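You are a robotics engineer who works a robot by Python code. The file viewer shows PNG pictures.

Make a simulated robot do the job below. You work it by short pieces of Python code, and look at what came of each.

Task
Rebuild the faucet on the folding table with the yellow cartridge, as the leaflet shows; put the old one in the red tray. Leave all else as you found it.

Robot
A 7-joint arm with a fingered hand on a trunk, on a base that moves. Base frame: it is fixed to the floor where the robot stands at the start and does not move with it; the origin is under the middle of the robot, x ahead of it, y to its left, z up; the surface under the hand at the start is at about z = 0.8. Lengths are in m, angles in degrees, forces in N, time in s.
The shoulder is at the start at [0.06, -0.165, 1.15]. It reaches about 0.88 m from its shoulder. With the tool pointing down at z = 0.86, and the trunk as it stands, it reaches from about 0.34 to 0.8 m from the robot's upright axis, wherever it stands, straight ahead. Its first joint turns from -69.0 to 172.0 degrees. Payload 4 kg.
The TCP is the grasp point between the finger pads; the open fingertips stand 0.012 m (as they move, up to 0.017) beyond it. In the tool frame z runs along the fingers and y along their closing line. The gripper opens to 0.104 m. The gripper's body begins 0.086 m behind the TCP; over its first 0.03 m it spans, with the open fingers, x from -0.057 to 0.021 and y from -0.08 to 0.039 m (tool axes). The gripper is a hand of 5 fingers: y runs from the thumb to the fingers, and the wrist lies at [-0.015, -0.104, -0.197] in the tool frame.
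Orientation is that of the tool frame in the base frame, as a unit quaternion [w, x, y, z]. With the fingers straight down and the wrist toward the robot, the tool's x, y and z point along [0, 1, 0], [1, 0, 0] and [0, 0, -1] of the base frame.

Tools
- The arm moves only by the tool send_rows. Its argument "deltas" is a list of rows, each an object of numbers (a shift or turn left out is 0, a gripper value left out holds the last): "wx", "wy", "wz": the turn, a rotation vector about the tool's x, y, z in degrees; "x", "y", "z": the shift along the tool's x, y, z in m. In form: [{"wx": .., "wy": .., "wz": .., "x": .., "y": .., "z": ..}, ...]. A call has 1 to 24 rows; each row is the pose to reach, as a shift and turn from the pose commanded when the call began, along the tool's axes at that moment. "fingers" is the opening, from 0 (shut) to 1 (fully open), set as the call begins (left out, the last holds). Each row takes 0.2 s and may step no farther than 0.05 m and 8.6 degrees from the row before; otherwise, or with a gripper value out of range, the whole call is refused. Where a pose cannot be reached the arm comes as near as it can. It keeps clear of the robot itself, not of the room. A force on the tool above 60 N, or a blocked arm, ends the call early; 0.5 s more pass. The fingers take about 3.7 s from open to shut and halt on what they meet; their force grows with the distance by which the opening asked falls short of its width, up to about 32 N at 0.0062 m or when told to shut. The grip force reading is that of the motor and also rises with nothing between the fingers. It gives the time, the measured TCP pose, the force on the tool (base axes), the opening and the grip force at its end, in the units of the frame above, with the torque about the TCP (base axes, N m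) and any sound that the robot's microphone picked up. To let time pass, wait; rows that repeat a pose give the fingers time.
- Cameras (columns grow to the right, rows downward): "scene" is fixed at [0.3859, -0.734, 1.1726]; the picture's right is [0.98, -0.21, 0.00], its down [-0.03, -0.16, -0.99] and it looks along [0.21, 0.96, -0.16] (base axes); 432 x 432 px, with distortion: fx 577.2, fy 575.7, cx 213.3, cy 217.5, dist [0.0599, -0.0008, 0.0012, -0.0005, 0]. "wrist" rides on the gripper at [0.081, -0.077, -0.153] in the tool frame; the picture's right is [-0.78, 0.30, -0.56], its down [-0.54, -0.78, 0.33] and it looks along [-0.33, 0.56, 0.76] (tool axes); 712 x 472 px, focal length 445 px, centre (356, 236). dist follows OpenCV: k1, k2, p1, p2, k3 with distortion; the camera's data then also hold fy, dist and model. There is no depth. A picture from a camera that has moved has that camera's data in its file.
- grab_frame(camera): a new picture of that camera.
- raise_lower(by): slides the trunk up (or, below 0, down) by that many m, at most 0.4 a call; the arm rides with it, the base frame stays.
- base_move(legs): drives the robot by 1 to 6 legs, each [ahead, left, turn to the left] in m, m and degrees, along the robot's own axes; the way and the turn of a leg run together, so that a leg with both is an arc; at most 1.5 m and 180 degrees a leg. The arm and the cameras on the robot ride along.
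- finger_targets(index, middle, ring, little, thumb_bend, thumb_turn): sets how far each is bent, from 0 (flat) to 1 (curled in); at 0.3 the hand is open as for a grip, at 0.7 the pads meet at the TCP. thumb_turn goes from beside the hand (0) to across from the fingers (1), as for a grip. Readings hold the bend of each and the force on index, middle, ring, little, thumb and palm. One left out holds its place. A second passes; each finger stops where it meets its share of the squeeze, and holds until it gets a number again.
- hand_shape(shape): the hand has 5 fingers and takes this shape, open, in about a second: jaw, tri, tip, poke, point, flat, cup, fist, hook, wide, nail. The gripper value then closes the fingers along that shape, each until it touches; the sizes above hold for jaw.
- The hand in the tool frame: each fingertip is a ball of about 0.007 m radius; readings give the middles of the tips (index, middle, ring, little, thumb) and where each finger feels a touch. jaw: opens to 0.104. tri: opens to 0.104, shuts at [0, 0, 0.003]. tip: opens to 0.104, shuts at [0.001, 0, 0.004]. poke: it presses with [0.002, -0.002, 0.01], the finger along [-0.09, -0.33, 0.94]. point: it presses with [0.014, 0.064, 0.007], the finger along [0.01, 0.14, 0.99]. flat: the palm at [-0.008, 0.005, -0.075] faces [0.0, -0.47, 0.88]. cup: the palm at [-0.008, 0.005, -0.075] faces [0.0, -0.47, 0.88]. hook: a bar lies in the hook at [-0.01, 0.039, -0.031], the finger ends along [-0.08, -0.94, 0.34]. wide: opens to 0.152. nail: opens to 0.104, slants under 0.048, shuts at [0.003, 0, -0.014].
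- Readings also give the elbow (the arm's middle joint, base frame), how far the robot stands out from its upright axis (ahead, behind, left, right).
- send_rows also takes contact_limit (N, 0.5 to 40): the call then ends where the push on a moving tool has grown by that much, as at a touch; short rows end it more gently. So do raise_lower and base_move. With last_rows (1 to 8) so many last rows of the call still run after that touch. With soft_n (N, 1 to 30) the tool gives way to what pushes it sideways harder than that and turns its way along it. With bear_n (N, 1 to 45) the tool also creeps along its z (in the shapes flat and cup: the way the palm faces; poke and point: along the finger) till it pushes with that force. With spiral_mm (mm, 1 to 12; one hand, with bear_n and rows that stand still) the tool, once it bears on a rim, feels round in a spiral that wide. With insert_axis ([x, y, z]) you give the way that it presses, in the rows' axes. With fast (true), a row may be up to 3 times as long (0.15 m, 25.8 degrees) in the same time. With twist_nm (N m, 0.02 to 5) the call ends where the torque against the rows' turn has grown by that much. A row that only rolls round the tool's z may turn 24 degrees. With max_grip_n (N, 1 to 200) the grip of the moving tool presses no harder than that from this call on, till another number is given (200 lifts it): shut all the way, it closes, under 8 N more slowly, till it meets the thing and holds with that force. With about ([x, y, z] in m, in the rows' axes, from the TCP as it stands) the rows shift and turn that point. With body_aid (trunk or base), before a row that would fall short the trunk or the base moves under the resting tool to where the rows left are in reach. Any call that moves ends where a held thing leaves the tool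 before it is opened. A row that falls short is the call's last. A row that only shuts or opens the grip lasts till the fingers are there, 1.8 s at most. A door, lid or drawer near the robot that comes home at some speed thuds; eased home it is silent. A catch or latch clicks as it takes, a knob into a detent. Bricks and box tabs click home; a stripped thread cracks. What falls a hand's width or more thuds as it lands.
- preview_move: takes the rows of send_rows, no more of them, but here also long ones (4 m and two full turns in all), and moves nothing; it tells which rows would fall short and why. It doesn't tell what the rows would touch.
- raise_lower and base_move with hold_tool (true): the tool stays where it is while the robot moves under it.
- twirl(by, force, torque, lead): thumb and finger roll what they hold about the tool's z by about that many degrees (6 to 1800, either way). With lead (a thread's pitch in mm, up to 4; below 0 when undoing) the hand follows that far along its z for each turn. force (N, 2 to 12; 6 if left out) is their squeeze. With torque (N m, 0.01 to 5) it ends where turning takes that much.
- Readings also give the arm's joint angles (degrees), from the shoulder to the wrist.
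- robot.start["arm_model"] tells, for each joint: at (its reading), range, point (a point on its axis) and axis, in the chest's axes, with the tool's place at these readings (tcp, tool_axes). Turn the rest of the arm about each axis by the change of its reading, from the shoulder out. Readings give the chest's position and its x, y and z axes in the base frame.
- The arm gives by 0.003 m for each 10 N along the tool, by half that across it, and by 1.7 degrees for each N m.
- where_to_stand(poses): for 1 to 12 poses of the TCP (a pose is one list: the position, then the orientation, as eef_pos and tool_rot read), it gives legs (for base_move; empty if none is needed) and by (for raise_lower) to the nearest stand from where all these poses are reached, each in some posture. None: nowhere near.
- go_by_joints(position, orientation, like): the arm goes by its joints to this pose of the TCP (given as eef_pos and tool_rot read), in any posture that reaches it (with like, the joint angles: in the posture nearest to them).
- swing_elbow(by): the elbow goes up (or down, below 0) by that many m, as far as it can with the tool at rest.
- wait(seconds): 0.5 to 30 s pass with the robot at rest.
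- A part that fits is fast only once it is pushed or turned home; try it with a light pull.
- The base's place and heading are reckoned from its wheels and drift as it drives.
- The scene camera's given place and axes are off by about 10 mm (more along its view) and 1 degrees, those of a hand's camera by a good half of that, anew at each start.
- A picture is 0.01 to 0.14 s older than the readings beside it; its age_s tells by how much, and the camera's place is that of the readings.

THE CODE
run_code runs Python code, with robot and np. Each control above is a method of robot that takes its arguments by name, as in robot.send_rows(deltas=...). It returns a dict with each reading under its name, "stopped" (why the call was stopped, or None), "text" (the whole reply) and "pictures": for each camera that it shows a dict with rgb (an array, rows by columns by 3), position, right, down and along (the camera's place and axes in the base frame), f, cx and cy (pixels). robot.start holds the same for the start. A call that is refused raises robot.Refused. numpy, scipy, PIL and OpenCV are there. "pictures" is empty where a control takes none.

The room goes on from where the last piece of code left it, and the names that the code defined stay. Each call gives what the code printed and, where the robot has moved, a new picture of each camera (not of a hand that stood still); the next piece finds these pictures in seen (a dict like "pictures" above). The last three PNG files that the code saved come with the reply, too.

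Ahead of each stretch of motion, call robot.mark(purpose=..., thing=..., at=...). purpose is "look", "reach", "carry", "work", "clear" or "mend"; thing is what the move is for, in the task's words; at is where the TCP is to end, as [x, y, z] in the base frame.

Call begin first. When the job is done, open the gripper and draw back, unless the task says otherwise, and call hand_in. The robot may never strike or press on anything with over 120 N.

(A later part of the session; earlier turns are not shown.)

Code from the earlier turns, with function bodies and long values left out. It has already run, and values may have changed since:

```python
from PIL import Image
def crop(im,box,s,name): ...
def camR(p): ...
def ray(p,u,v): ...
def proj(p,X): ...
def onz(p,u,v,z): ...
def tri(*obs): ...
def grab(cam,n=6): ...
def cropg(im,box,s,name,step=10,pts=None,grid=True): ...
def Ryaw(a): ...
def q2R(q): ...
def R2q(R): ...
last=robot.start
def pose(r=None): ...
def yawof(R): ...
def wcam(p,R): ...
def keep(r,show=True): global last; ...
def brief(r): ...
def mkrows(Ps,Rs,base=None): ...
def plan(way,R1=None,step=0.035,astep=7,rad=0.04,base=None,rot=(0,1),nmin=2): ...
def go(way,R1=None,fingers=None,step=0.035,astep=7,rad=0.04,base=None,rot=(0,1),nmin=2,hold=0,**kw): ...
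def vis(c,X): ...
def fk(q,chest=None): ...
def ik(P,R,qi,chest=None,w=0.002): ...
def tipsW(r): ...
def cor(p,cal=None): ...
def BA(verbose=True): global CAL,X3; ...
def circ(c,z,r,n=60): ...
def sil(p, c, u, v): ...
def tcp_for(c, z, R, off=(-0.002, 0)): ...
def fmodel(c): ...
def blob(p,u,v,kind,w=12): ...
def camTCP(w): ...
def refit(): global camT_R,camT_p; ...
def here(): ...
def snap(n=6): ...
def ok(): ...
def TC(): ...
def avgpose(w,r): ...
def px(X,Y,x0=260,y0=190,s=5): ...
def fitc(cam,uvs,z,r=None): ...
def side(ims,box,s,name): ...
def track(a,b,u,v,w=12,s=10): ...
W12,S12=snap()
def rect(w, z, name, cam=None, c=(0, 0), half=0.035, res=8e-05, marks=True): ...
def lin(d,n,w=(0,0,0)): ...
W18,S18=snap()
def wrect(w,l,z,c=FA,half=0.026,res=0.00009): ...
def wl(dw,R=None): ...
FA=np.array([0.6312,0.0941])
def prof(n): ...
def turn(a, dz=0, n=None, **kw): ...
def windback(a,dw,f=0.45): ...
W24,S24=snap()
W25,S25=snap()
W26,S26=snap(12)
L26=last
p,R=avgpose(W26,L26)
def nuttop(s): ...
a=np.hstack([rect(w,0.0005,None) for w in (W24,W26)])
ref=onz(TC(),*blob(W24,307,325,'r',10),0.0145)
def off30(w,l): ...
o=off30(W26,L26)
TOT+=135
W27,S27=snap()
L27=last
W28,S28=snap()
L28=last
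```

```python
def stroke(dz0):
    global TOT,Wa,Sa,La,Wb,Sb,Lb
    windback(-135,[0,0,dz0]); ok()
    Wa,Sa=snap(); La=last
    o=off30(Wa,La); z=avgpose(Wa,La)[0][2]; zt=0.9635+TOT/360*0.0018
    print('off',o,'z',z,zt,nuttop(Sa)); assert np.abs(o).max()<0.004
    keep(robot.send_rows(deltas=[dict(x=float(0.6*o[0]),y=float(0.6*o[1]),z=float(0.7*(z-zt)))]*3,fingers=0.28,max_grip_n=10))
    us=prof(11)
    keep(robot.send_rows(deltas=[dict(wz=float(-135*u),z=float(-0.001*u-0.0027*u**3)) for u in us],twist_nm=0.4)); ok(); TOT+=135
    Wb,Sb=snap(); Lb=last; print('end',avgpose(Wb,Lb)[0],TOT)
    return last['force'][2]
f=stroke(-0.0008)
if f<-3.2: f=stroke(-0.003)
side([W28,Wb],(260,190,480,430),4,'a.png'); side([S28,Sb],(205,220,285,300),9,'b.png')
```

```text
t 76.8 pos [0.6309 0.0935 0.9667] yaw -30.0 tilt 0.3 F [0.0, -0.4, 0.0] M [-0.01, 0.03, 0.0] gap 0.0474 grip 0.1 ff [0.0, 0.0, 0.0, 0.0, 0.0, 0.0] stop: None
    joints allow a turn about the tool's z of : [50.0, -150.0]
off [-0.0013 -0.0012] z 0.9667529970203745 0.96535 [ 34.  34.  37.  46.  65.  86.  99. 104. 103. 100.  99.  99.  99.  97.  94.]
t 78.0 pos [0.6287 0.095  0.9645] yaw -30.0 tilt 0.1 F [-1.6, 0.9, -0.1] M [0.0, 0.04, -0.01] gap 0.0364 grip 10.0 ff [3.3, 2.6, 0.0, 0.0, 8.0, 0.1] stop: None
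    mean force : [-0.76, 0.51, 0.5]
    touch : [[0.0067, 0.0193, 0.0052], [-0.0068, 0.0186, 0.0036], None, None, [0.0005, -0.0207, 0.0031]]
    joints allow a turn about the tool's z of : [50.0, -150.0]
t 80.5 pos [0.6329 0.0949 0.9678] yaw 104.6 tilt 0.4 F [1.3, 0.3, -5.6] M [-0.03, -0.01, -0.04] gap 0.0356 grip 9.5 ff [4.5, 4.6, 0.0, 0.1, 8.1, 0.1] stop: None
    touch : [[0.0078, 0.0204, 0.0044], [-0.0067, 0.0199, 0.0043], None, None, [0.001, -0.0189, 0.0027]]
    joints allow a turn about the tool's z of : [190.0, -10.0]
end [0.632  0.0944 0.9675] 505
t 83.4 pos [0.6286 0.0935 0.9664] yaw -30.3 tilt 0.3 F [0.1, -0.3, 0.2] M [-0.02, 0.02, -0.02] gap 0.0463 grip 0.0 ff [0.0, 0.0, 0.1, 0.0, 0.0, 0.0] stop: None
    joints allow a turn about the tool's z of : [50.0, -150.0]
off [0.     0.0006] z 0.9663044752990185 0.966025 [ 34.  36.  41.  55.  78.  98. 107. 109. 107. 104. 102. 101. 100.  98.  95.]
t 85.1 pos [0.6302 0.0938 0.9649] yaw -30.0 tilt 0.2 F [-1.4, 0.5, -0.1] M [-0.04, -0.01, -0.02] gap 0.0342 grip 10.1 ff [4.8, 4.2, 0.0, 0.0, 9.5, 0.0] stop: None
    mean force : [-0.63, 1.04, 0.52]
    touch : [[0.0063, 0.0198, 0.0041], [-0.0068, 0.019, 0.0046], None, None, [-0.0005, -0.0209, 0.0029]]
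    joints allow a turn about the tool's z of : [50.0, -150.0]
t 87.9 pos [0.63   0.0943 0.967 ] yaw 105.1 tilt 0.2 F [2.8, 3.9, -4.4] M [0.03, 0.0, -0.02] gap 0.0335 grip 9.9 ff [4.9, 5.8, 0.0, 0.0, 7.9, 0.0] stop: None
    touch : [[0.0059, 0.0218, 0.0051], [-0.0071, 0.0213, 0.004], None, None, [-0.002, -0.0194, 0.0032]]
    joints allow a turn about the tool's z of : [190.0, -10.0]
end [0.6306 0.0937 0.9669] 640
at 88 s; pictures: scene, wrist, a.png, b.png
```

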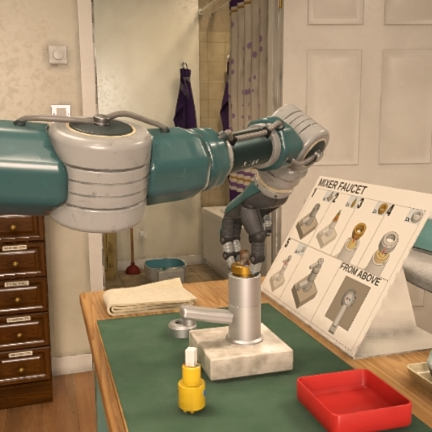

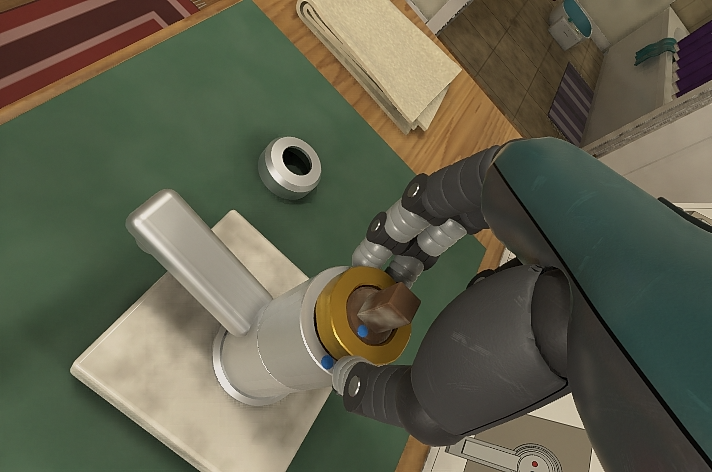

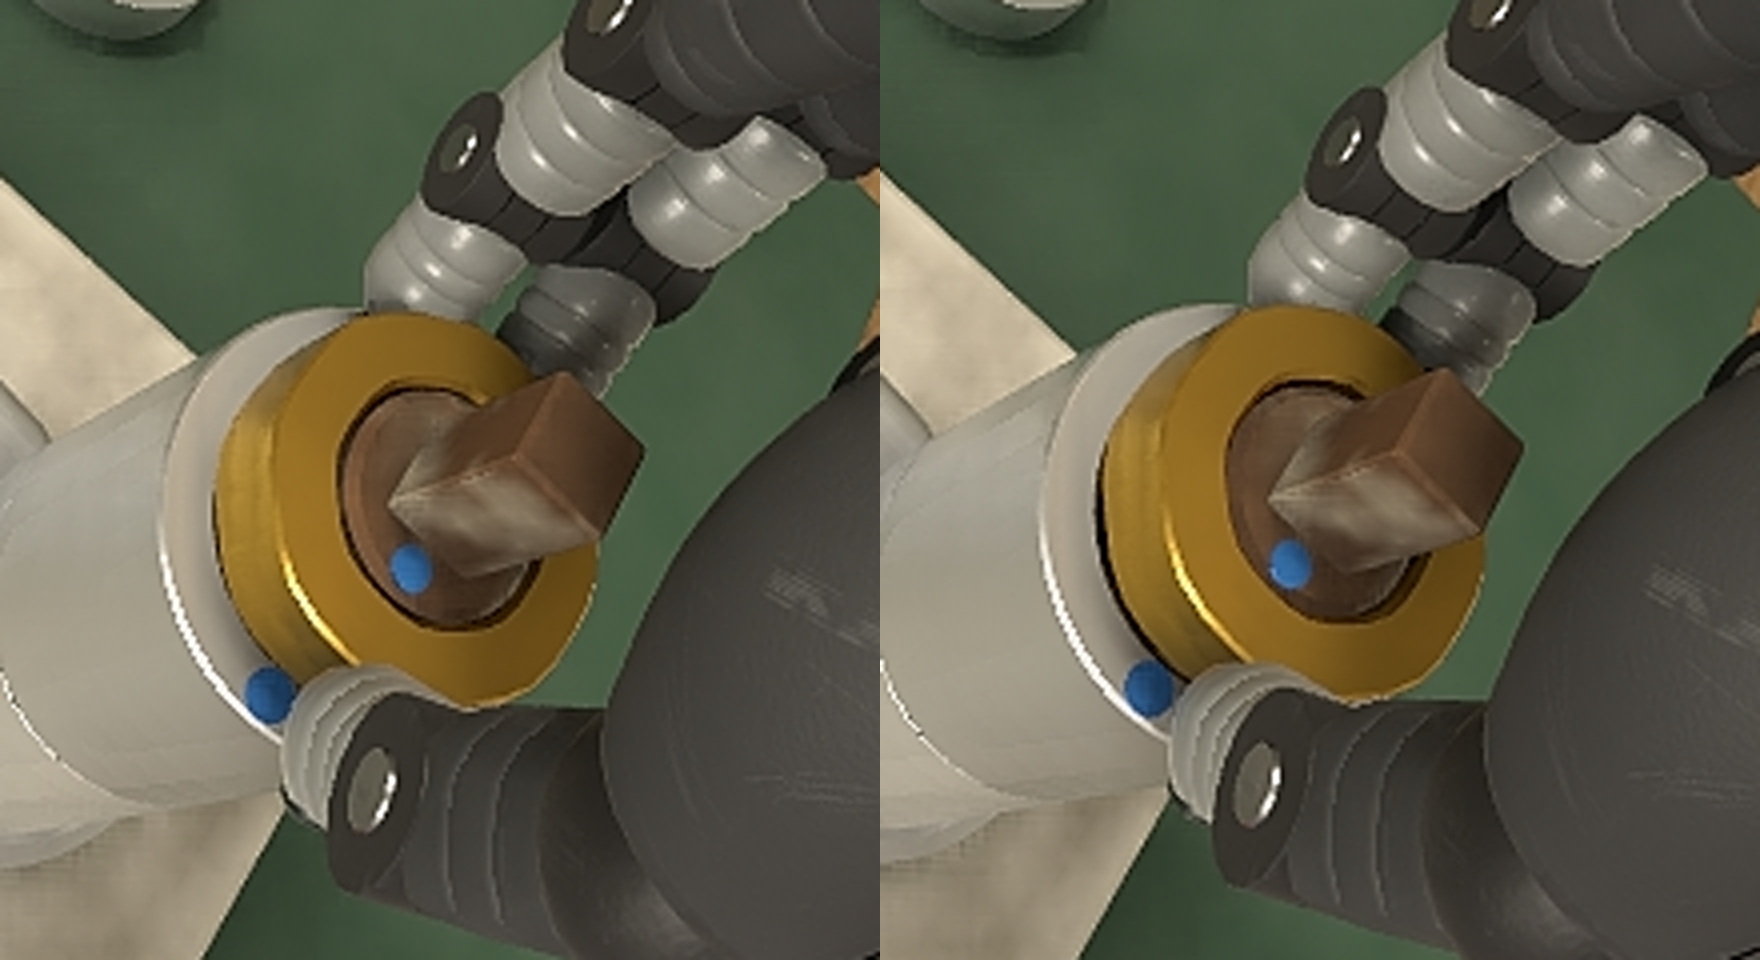

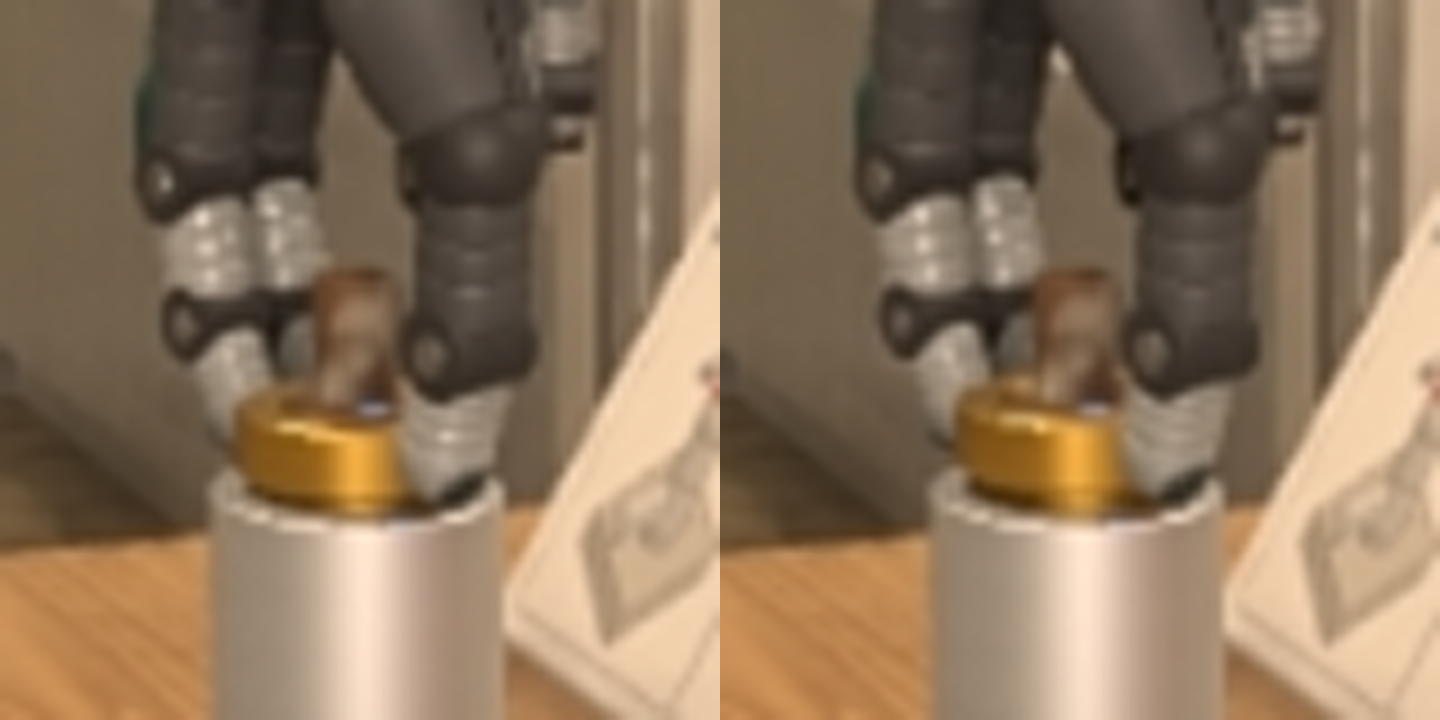

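```python
f=stroke(-0.0025)
if f<-3.2: f=stroke(-0.0028)
side([W28,Wb],(260,190,480,430),4,'a.png'); side([S28,Sb],(205,220,285,300),9,'b.png')
```

```text
t 90.7 pos [0.6291 0.094  0.9673] yaw -30.3 tilt 0.5 F [1.2, 0.2, 0.4] M [0.0, 0.01, 0.01] gap 0.0463 grip 0.0 ff [0.0, 0.1, 0.1, 0.1, 0.0, 0.1] stop: None
    joints allow a turn about the tool's z of : [50.0, -150.0]
off [-0.0009  0.0001] z 0.9669678181116641 0.9667 [ 35.  37.  45.  63.  86. 102. 107. 106. 103. 100.  98.  98.  97.  94.  88.]
t 92.4 pos [0.629  0.0937 0.9669] yaw -30.3 tilt 0.3 F [-0.1, 0.3, 0.0] M [0.01, 0.04, -0.02] gap 0.0354 grip 10.1 ff [5.6, 3.2, 0.0, 0.0, 8.7, 0.0] stop: None
    mean force : [-0.34, 0.17, 0.35]
    touch : [[0.0068, 0.02, 0.0036], [-0.0074, 0.0188, 0.0024], None, None, [0.0011, -0.0213, 0.003]]
    joints allow a turn about the tool's z of : [50.0, -150.0]
t 94.8 pos [0.6324 0.0947 0.9677] yaw 104.7 tilt 0.5 F [0.6, 2.9, -3.6] M [-0.01, -0.01, -0.04] gap 0.0352 grip 10.3 ff [5.7, 4.2, 0.0, 0.0, 7.0, 0.1] stop: None
    touch : [[0.007, 0.0208, 0.0039], [-0.0065, 0.0207, 0.0038], None, None, [-0.0004, -0.0186, 0.0027]]
    joints allow a turn about the tool's z of : [190.0, -10.0]
end [0.6322 0.0946 0.9681] 775
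t 97.7 pos [0.6307 0.0925 0.9675] yaw -30.3 tilt 0.5 F [-0.5, 0.1, 0.4] M [0.01, -0.01, 0.02] gap 0.0467 grip 0.0 ff [0.0, 0.1, 0.0, 0.1, 0.0, 0.0] stop: None
    joints allow a turn about the tool's z of : [50.0, -150.0]
off [-0.0011 -0.0006] z 0.9677043103096503 0.967375 [ 35.  39.  53.  76.  98. 107. 107. 104. 100.  98.  98.  97.  96.  92.  84.]
t 99.4 pos [0.628  0.0937 0.9679] yaw -30.2 tilt 0.4 F [0.9, 0.5, 0.2] M [0.0, -0.01, 0.02] gap 0.0357 grip 7.5 ff [4.1, 2.1, 0.1, 0.1, 6.1, 0.0] stop: None
    mean force : [0.3, 0.27, 0.2]
    touch : [[0.007, 0.0207, 0.0036], [-0.0064, 0.0186, 0.0034], None, None, [0.0004, -0.0207, 0.0033]]
    joints allow a turn about the tool's z of : [50.0, -150.0]
t 102.0 pos [0.6301 0.094  0.9686] yaw 104.8 tilt 0.5 F [4.4, 4.6, -3.3] M [0.0, -0.01, -0.05] gap 0.0347 grip 9.8 ff [5.6, 6.2, 0.0, 0.0, 6.8, 0.0] stop: None
    touch : [[0.0053, 0.0206, 0.0037], [-0.0068, 0.0196, 0.0041], None, None, [-0.0015, -0.019, 0.0032]]
    joints allow a turn about the tool's z of : [190.0, -10.0]
end [0.6302 0.0942 0.969 ] 910
at 102 s; pictures: scene, wrist, a.png, b.png
```

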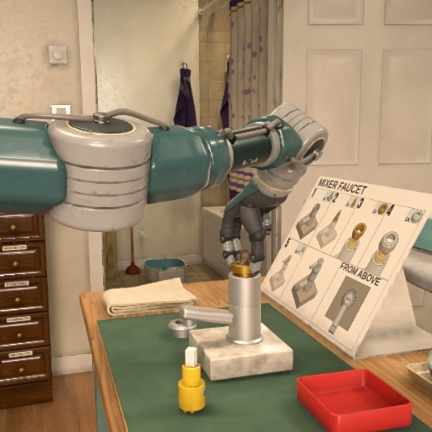

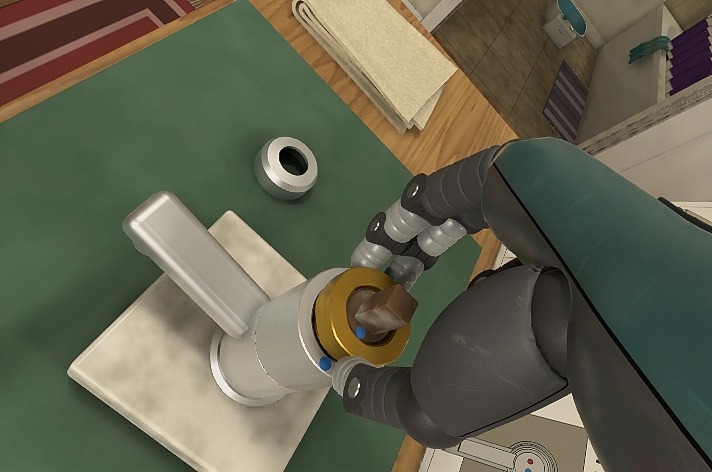

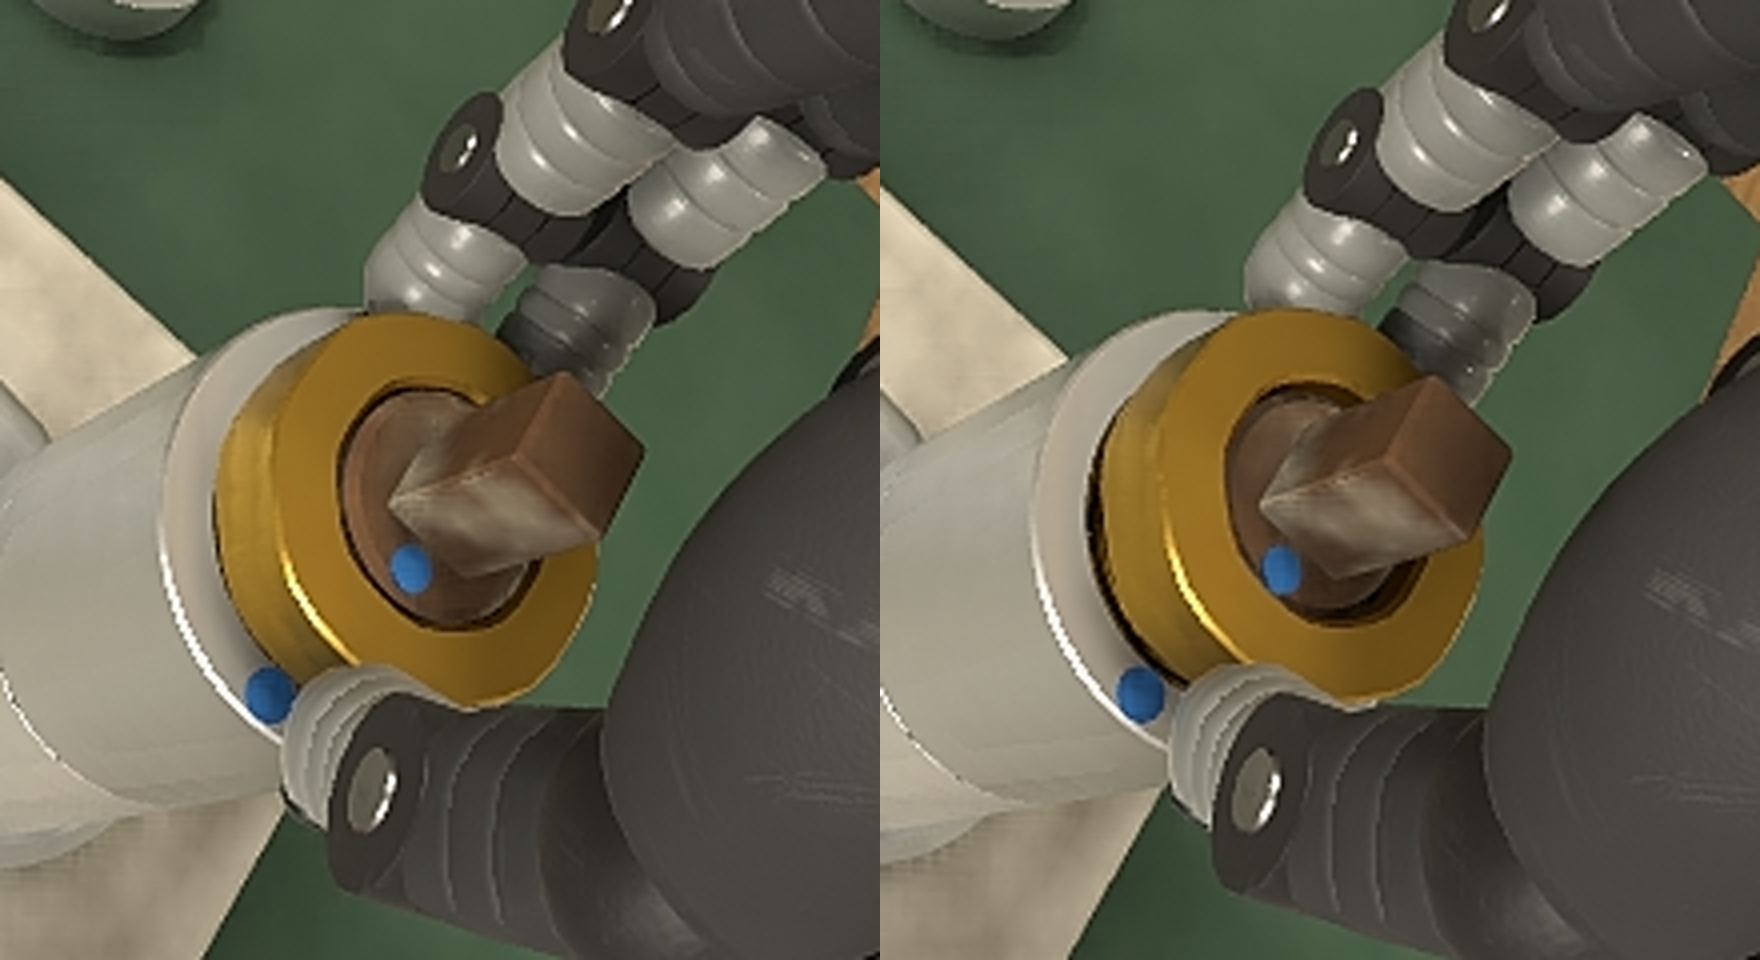

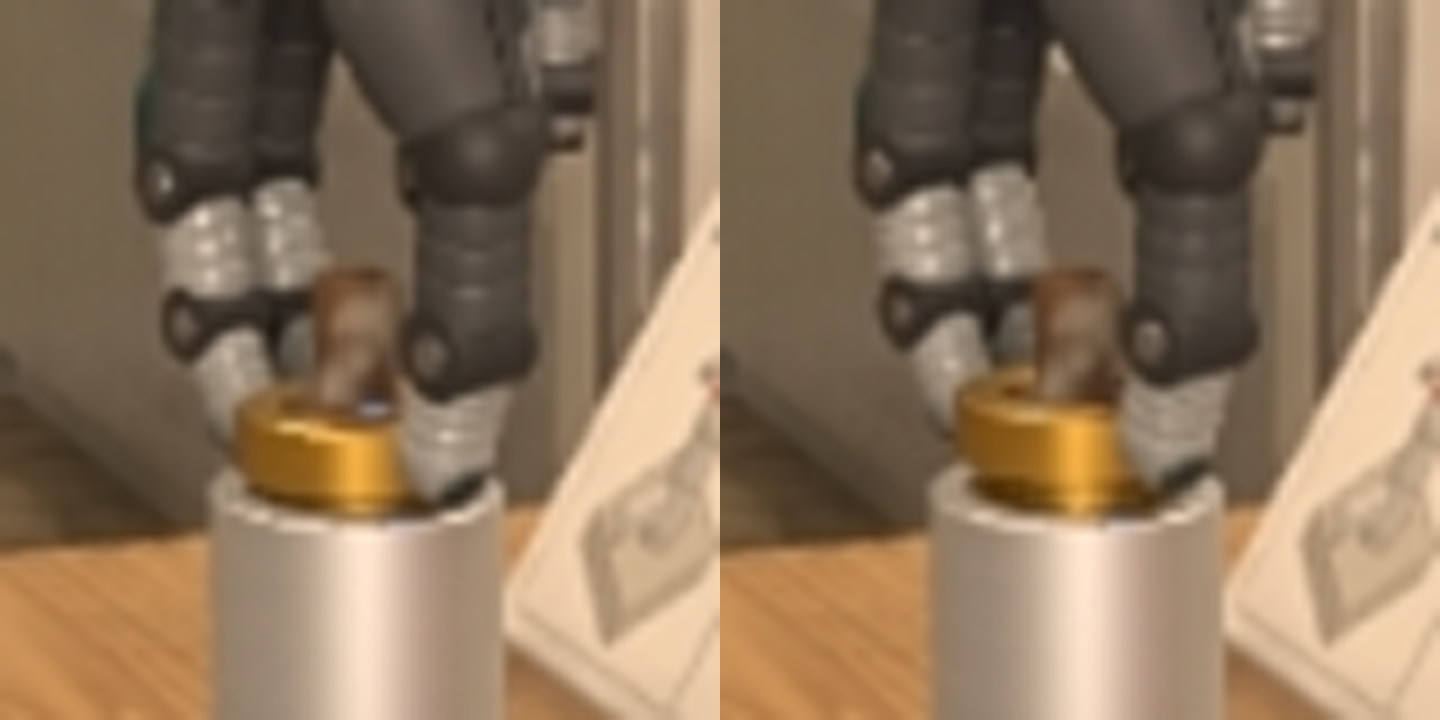

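```python
keep(robot.send_rows(deltas=[wl([0.0015,0.0014,z]) for z in (0.0003,0.001,0.002,0.003,0.0045,0.006)],contact_limit=4))
W29,S29=snap(); L29=last
print(avgpose(W29,L29)[0],TOT)
side([Wb,W29],(260,190,480,430),4,'a.png'); side([Sb,S29],(205,220,285,300),9,'b.png')
```

```text
t 103.2 pos [0.631  0.0936 0.9684] yaw 104.9 tilt 0.5 F [1.1, 2.6, 0.1] M [-0.01, 0.0, 0.08] gap 0.0341 grip 10.2 ff [6.0, 4.7, 0.0, 0.0, 8.0, 0.1] stop: stopped in row 3: the force on the tool changed by as much as was asked; the commanded pose now lies on the row's line, as far along as the tool got
    touch : [[0.0071, 0.021, 0.0048], [-0.0076, 0.0198, 0.0037], None, None, [0.0002, -0.0196, 0.0024]]
    joints allow a turn about the tool's z of : [190.0, -10.0]
    stopped in row 3 : the force on the tool changed by as much as was asked; the commanded pose now lies on the row's line, as far along as the tool got
[0.6317 0.0936 0.9682] 910
at 103 s; pictures: scene, wrist, a.png, b.png
```

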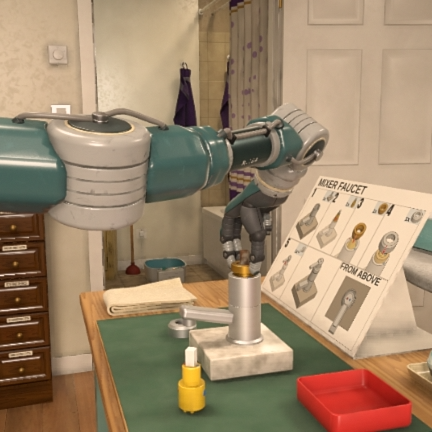

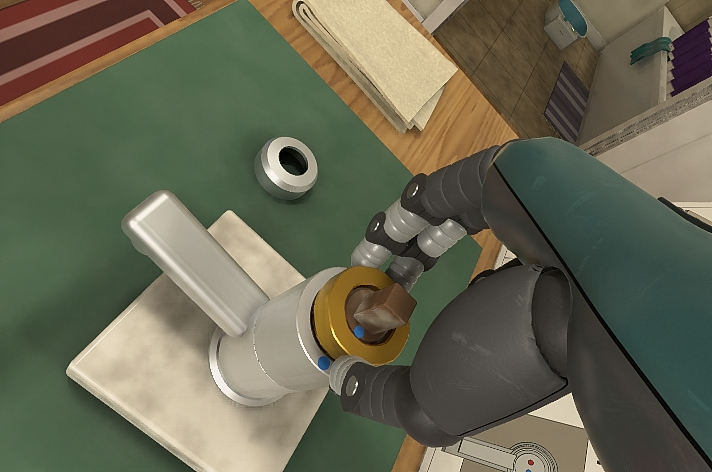

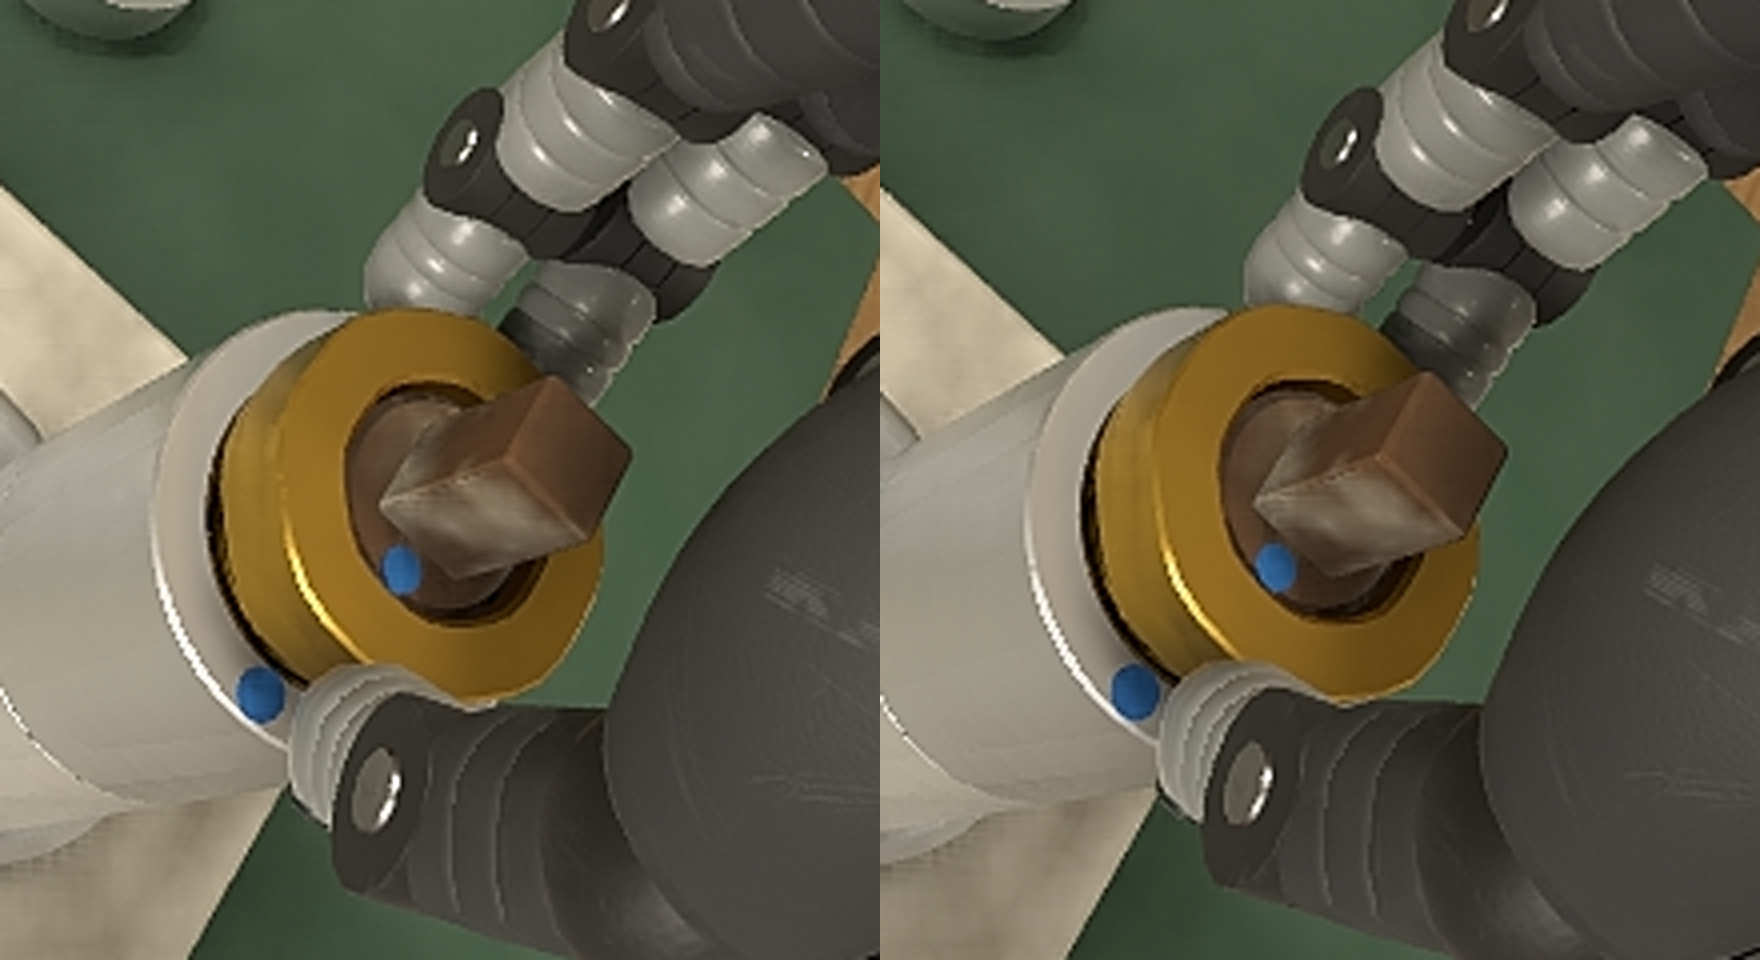

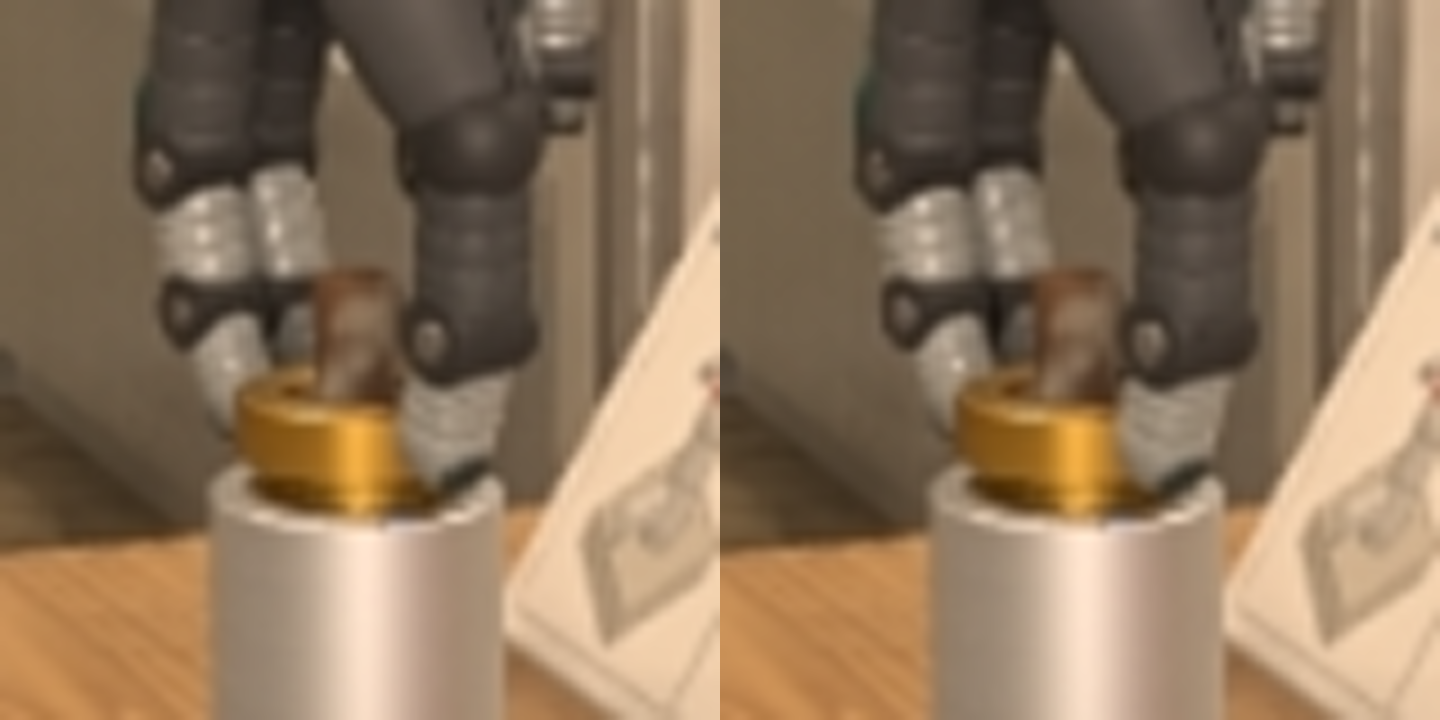

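```python
def stroke(dz0,back=(-0.0008,-0.0008),fw=(0.0010,0.0016)):
    global TOT,Wa,Sa,La,Wb,Sb,Lb
    windback(-135,[back[0],back[1],dz0]); ok()
    Wa,Sa=snap(); La=last
    o=off30(Wa,La); z=avgpose(Wa,La)[0][2]; zt=0.9635+TOT/360*0.0015
    print('off',o,'z',z,zt,nuttop(Sa)); assert np.abs(o).max()<0.004
    keep(robot.send_rows(deltas=[dict(x=float(0.6*o[0]),y=float(0.6*o[1]),z=float(0.7*(z-zt)))]*3,fingers=0.28,max_grip_n=10))
    us=prof(11)
    keep(robot.send_rows(deltas=[dict(wl([fw[0]*u,fw[1]*u,0.001*u+0.003*u**3]),wz=float(-135*u)) for u in us],twist_nm=0.4)); ok(); TOT+=135
    Wb,Sb=snap(); Lb=last; print('end',avgpose(Wb,Lb)[0],TOT)
    return last['force'][2]
f=stroke(-0.0003)
side([W29,Wb],(260,190,480,430),4,'a.png'); side([S29,Sb],(205,220,285,300),9,'b.png')
```

```text
t 106.0 pos [0.6307 0.0939 0.9688] yaw -30.0 tilt 0.4 F [-0.8, 0.3, 0.1] M [0.02, -0.02, 0.04] gap 0.0465 grip 0.0 ff [0.0, 0.0, 0.0, 0.0, 0.0, 0.0] stop: None
    joints allow a turn about the tool's z of : [50.0, -150.0]
off [-0.0002 -0.0004] z 0.9692420922510601 0.9672916666666667 [ 36.  44.  63.  88. 104. 109. 107. 103.  99.  98.  98.  98.  96.  90.  82.]
t 107.0 pos [0.6282 0.0939 0.9665] yaw -29.8 tilt 0.2 F [0.9, 0.5, -0.2] M [0.03, -0.04, 0.02] gap 0.0376 grip 9.8 ff [4.6, 2.8, 0.0, 0.0, 6.6, 0.0] stop: None
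    mean force : [0.56, 0.05, 0.32]
    touch : [[0.0073, 0.0198, 0.004], [-0.0081, 0.0176, 0.0029], None, None, [0.001, -0.0212, 0.0016]]
    joints allow a turn about the tool's z of : [50.0, -150.0]
t 109.6 pos [0.6308 0.0955 0.9702] yaw 104.8 tilt 0.5 F [1.8, 1.6, -5.0] M [0.02, 0.0, -0.06] gap 0.0347 grip 9.8 ff [4.9, 4.2, 0.0, 0.1, 7.8, 0.0] stop: None
    touch : [[0.0069, 0.019, 0.0045], [-0.0073, 0.0183, 0.0045], None, None, [0.0004, -0.0208, 0.0025]]
    joints allow a turn about the tool's z of : [190.0, -10.0]
end [0.6314 0.0949 0.9701] 1045
at 110 s; pictures: scene, wrist, a.png, b.png
```

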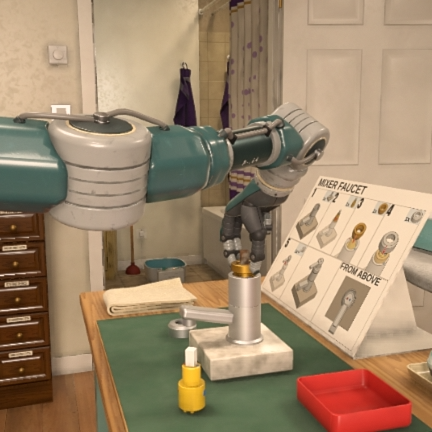

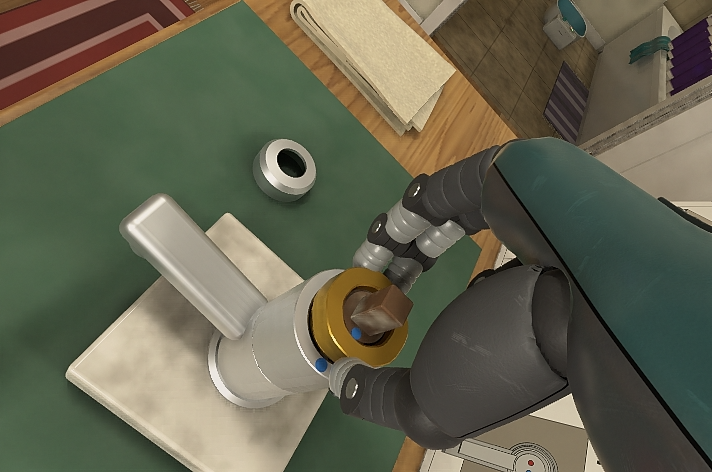

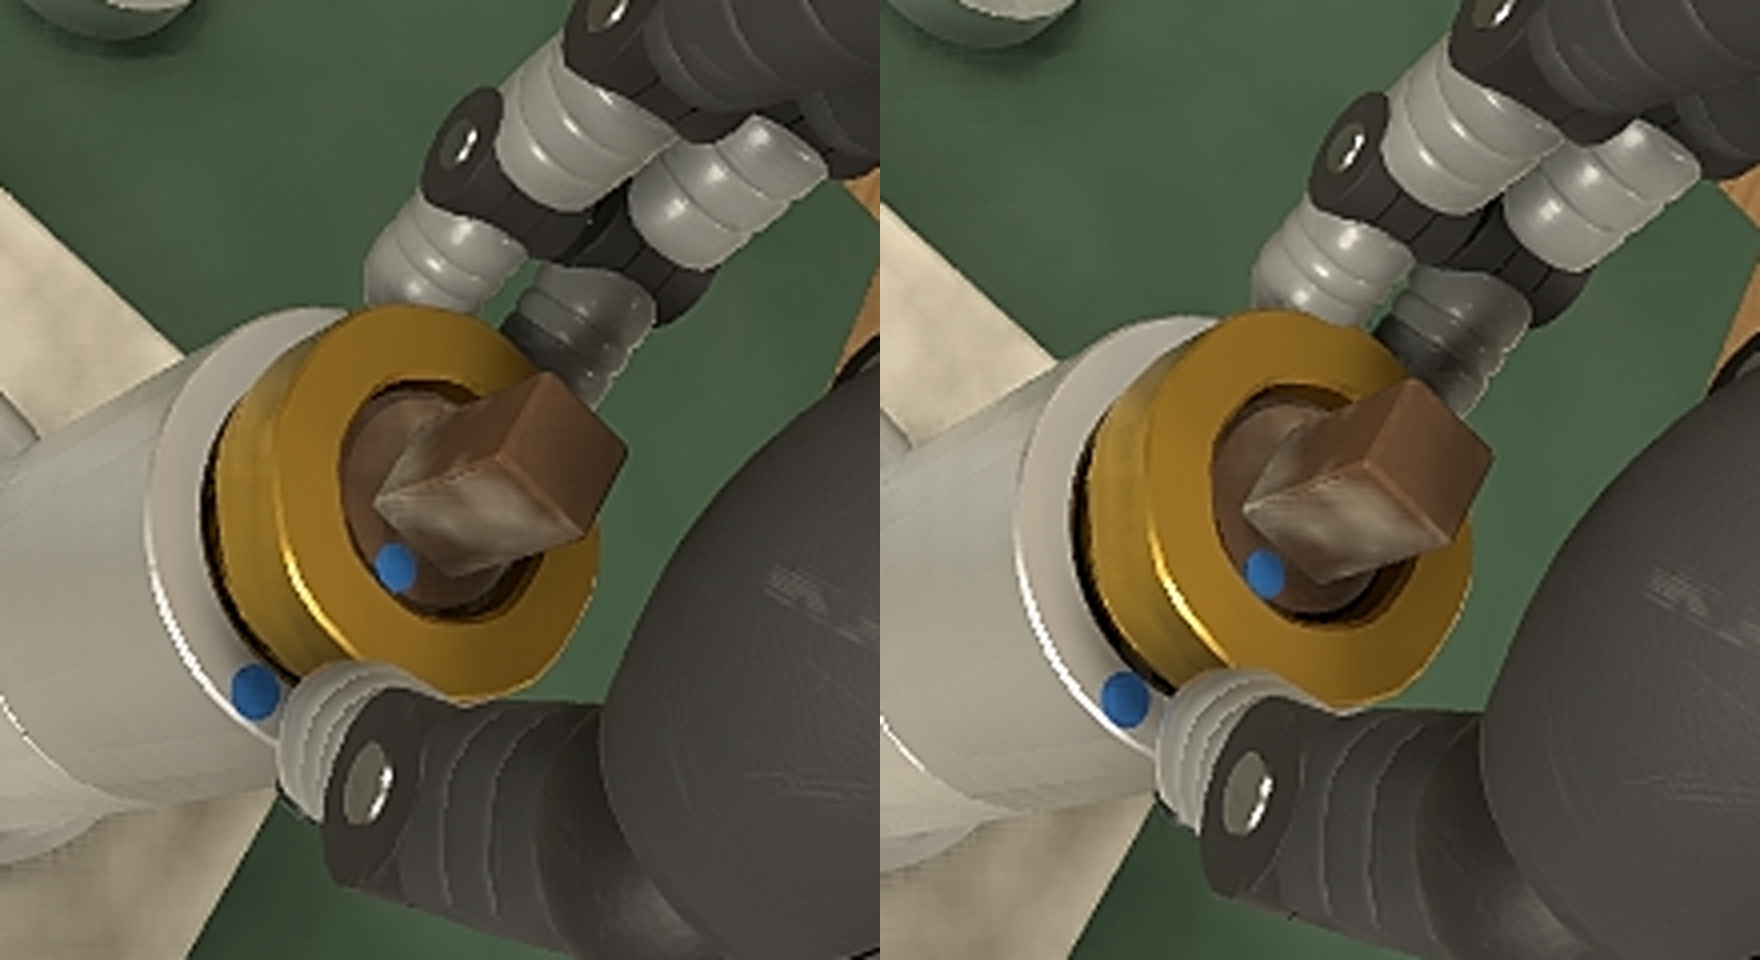

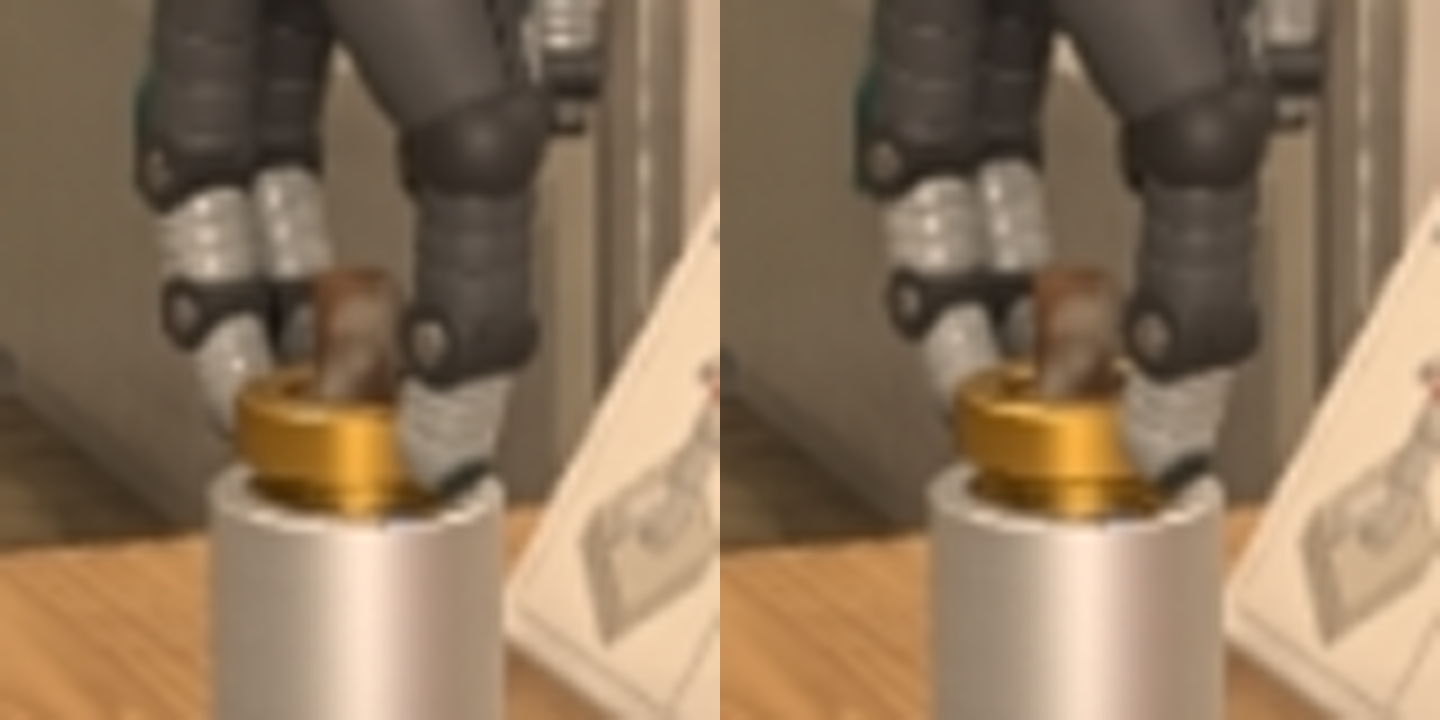

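```python
f=stroke(-0.0032,back=(-0.0007,-0.0015))
if f<-3.0: f=stroke(-0.0032,back=(-0.0007,-0.0015))
side([W29,Wb],(260,190,480,430),4,'a.png'); side([S29,Sb],(205,220,285,300),9,'b.png')
```

```text
t 112.4 pos [0.6301 0.0937 0.9677] yaw -29.8 tilt 0.2 F [-0.3, 0.0, 0.1] M [0.0, 0.03, -0.02] gap 0.0466 grip 0.0 ff [0.0, 0.1, 0.0, 0.1, 0.0, 0.0] stop: None
    joints allow a turn about the tool's z of : [50.0, -150.0]
off [ 0.0005 -0.0008] z 0.9674616973499247 0.9678541666666667 [ 39.  52.  74.  96. 106. 108. 107. 105. 102. 100.  99.  97.  93.  84.  72.]
t 114.0 pos [0.6303 0.0938 0.9676] yaw -30.0 tilt 0.3 F [-0.9, -0.1, 0.2] M [-0.01, 0.02, 0.02] gap 0.0335 grip 8.9 ff [4.3, 3.3, 0.0, 0.1, 8.3, 0.0] stop: None
    mean force : [-0.37, 0.17, 0.24]
    touch : [[0.0067, 0.0202, 0.0043], [-0.0054, 0.0187, 0.0042], None, None, [0.0009, -0.0211, 0.0037]]
    joints allow a turn about the tool's z of : [50.0, -150.0]
t 116.7 pos [0.6303 0.0957 0.9729] yaw 105.3 tilt 0.3 F [-0.1, -0.6, -1.5] M [-0.02, 0.0, 0.01] gap 0.0343 grip 6.9 ff [4.4, 3.7, 0.1, 0.1, 7.6, 0.0] stop: None
    touch : [[0.0054, 0.0206, 0.0035], [-0.0064, 0.0185, 0.004], None, None, [-0.0001, -0.0209, 0.0036]]
    joints allow a turn about the tool's z of : [190.0, -10.0]
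end [0.6301 0.0956 0.9723] 1180
at 117 s; pictures: scene, wrist, a.png, b.png
```

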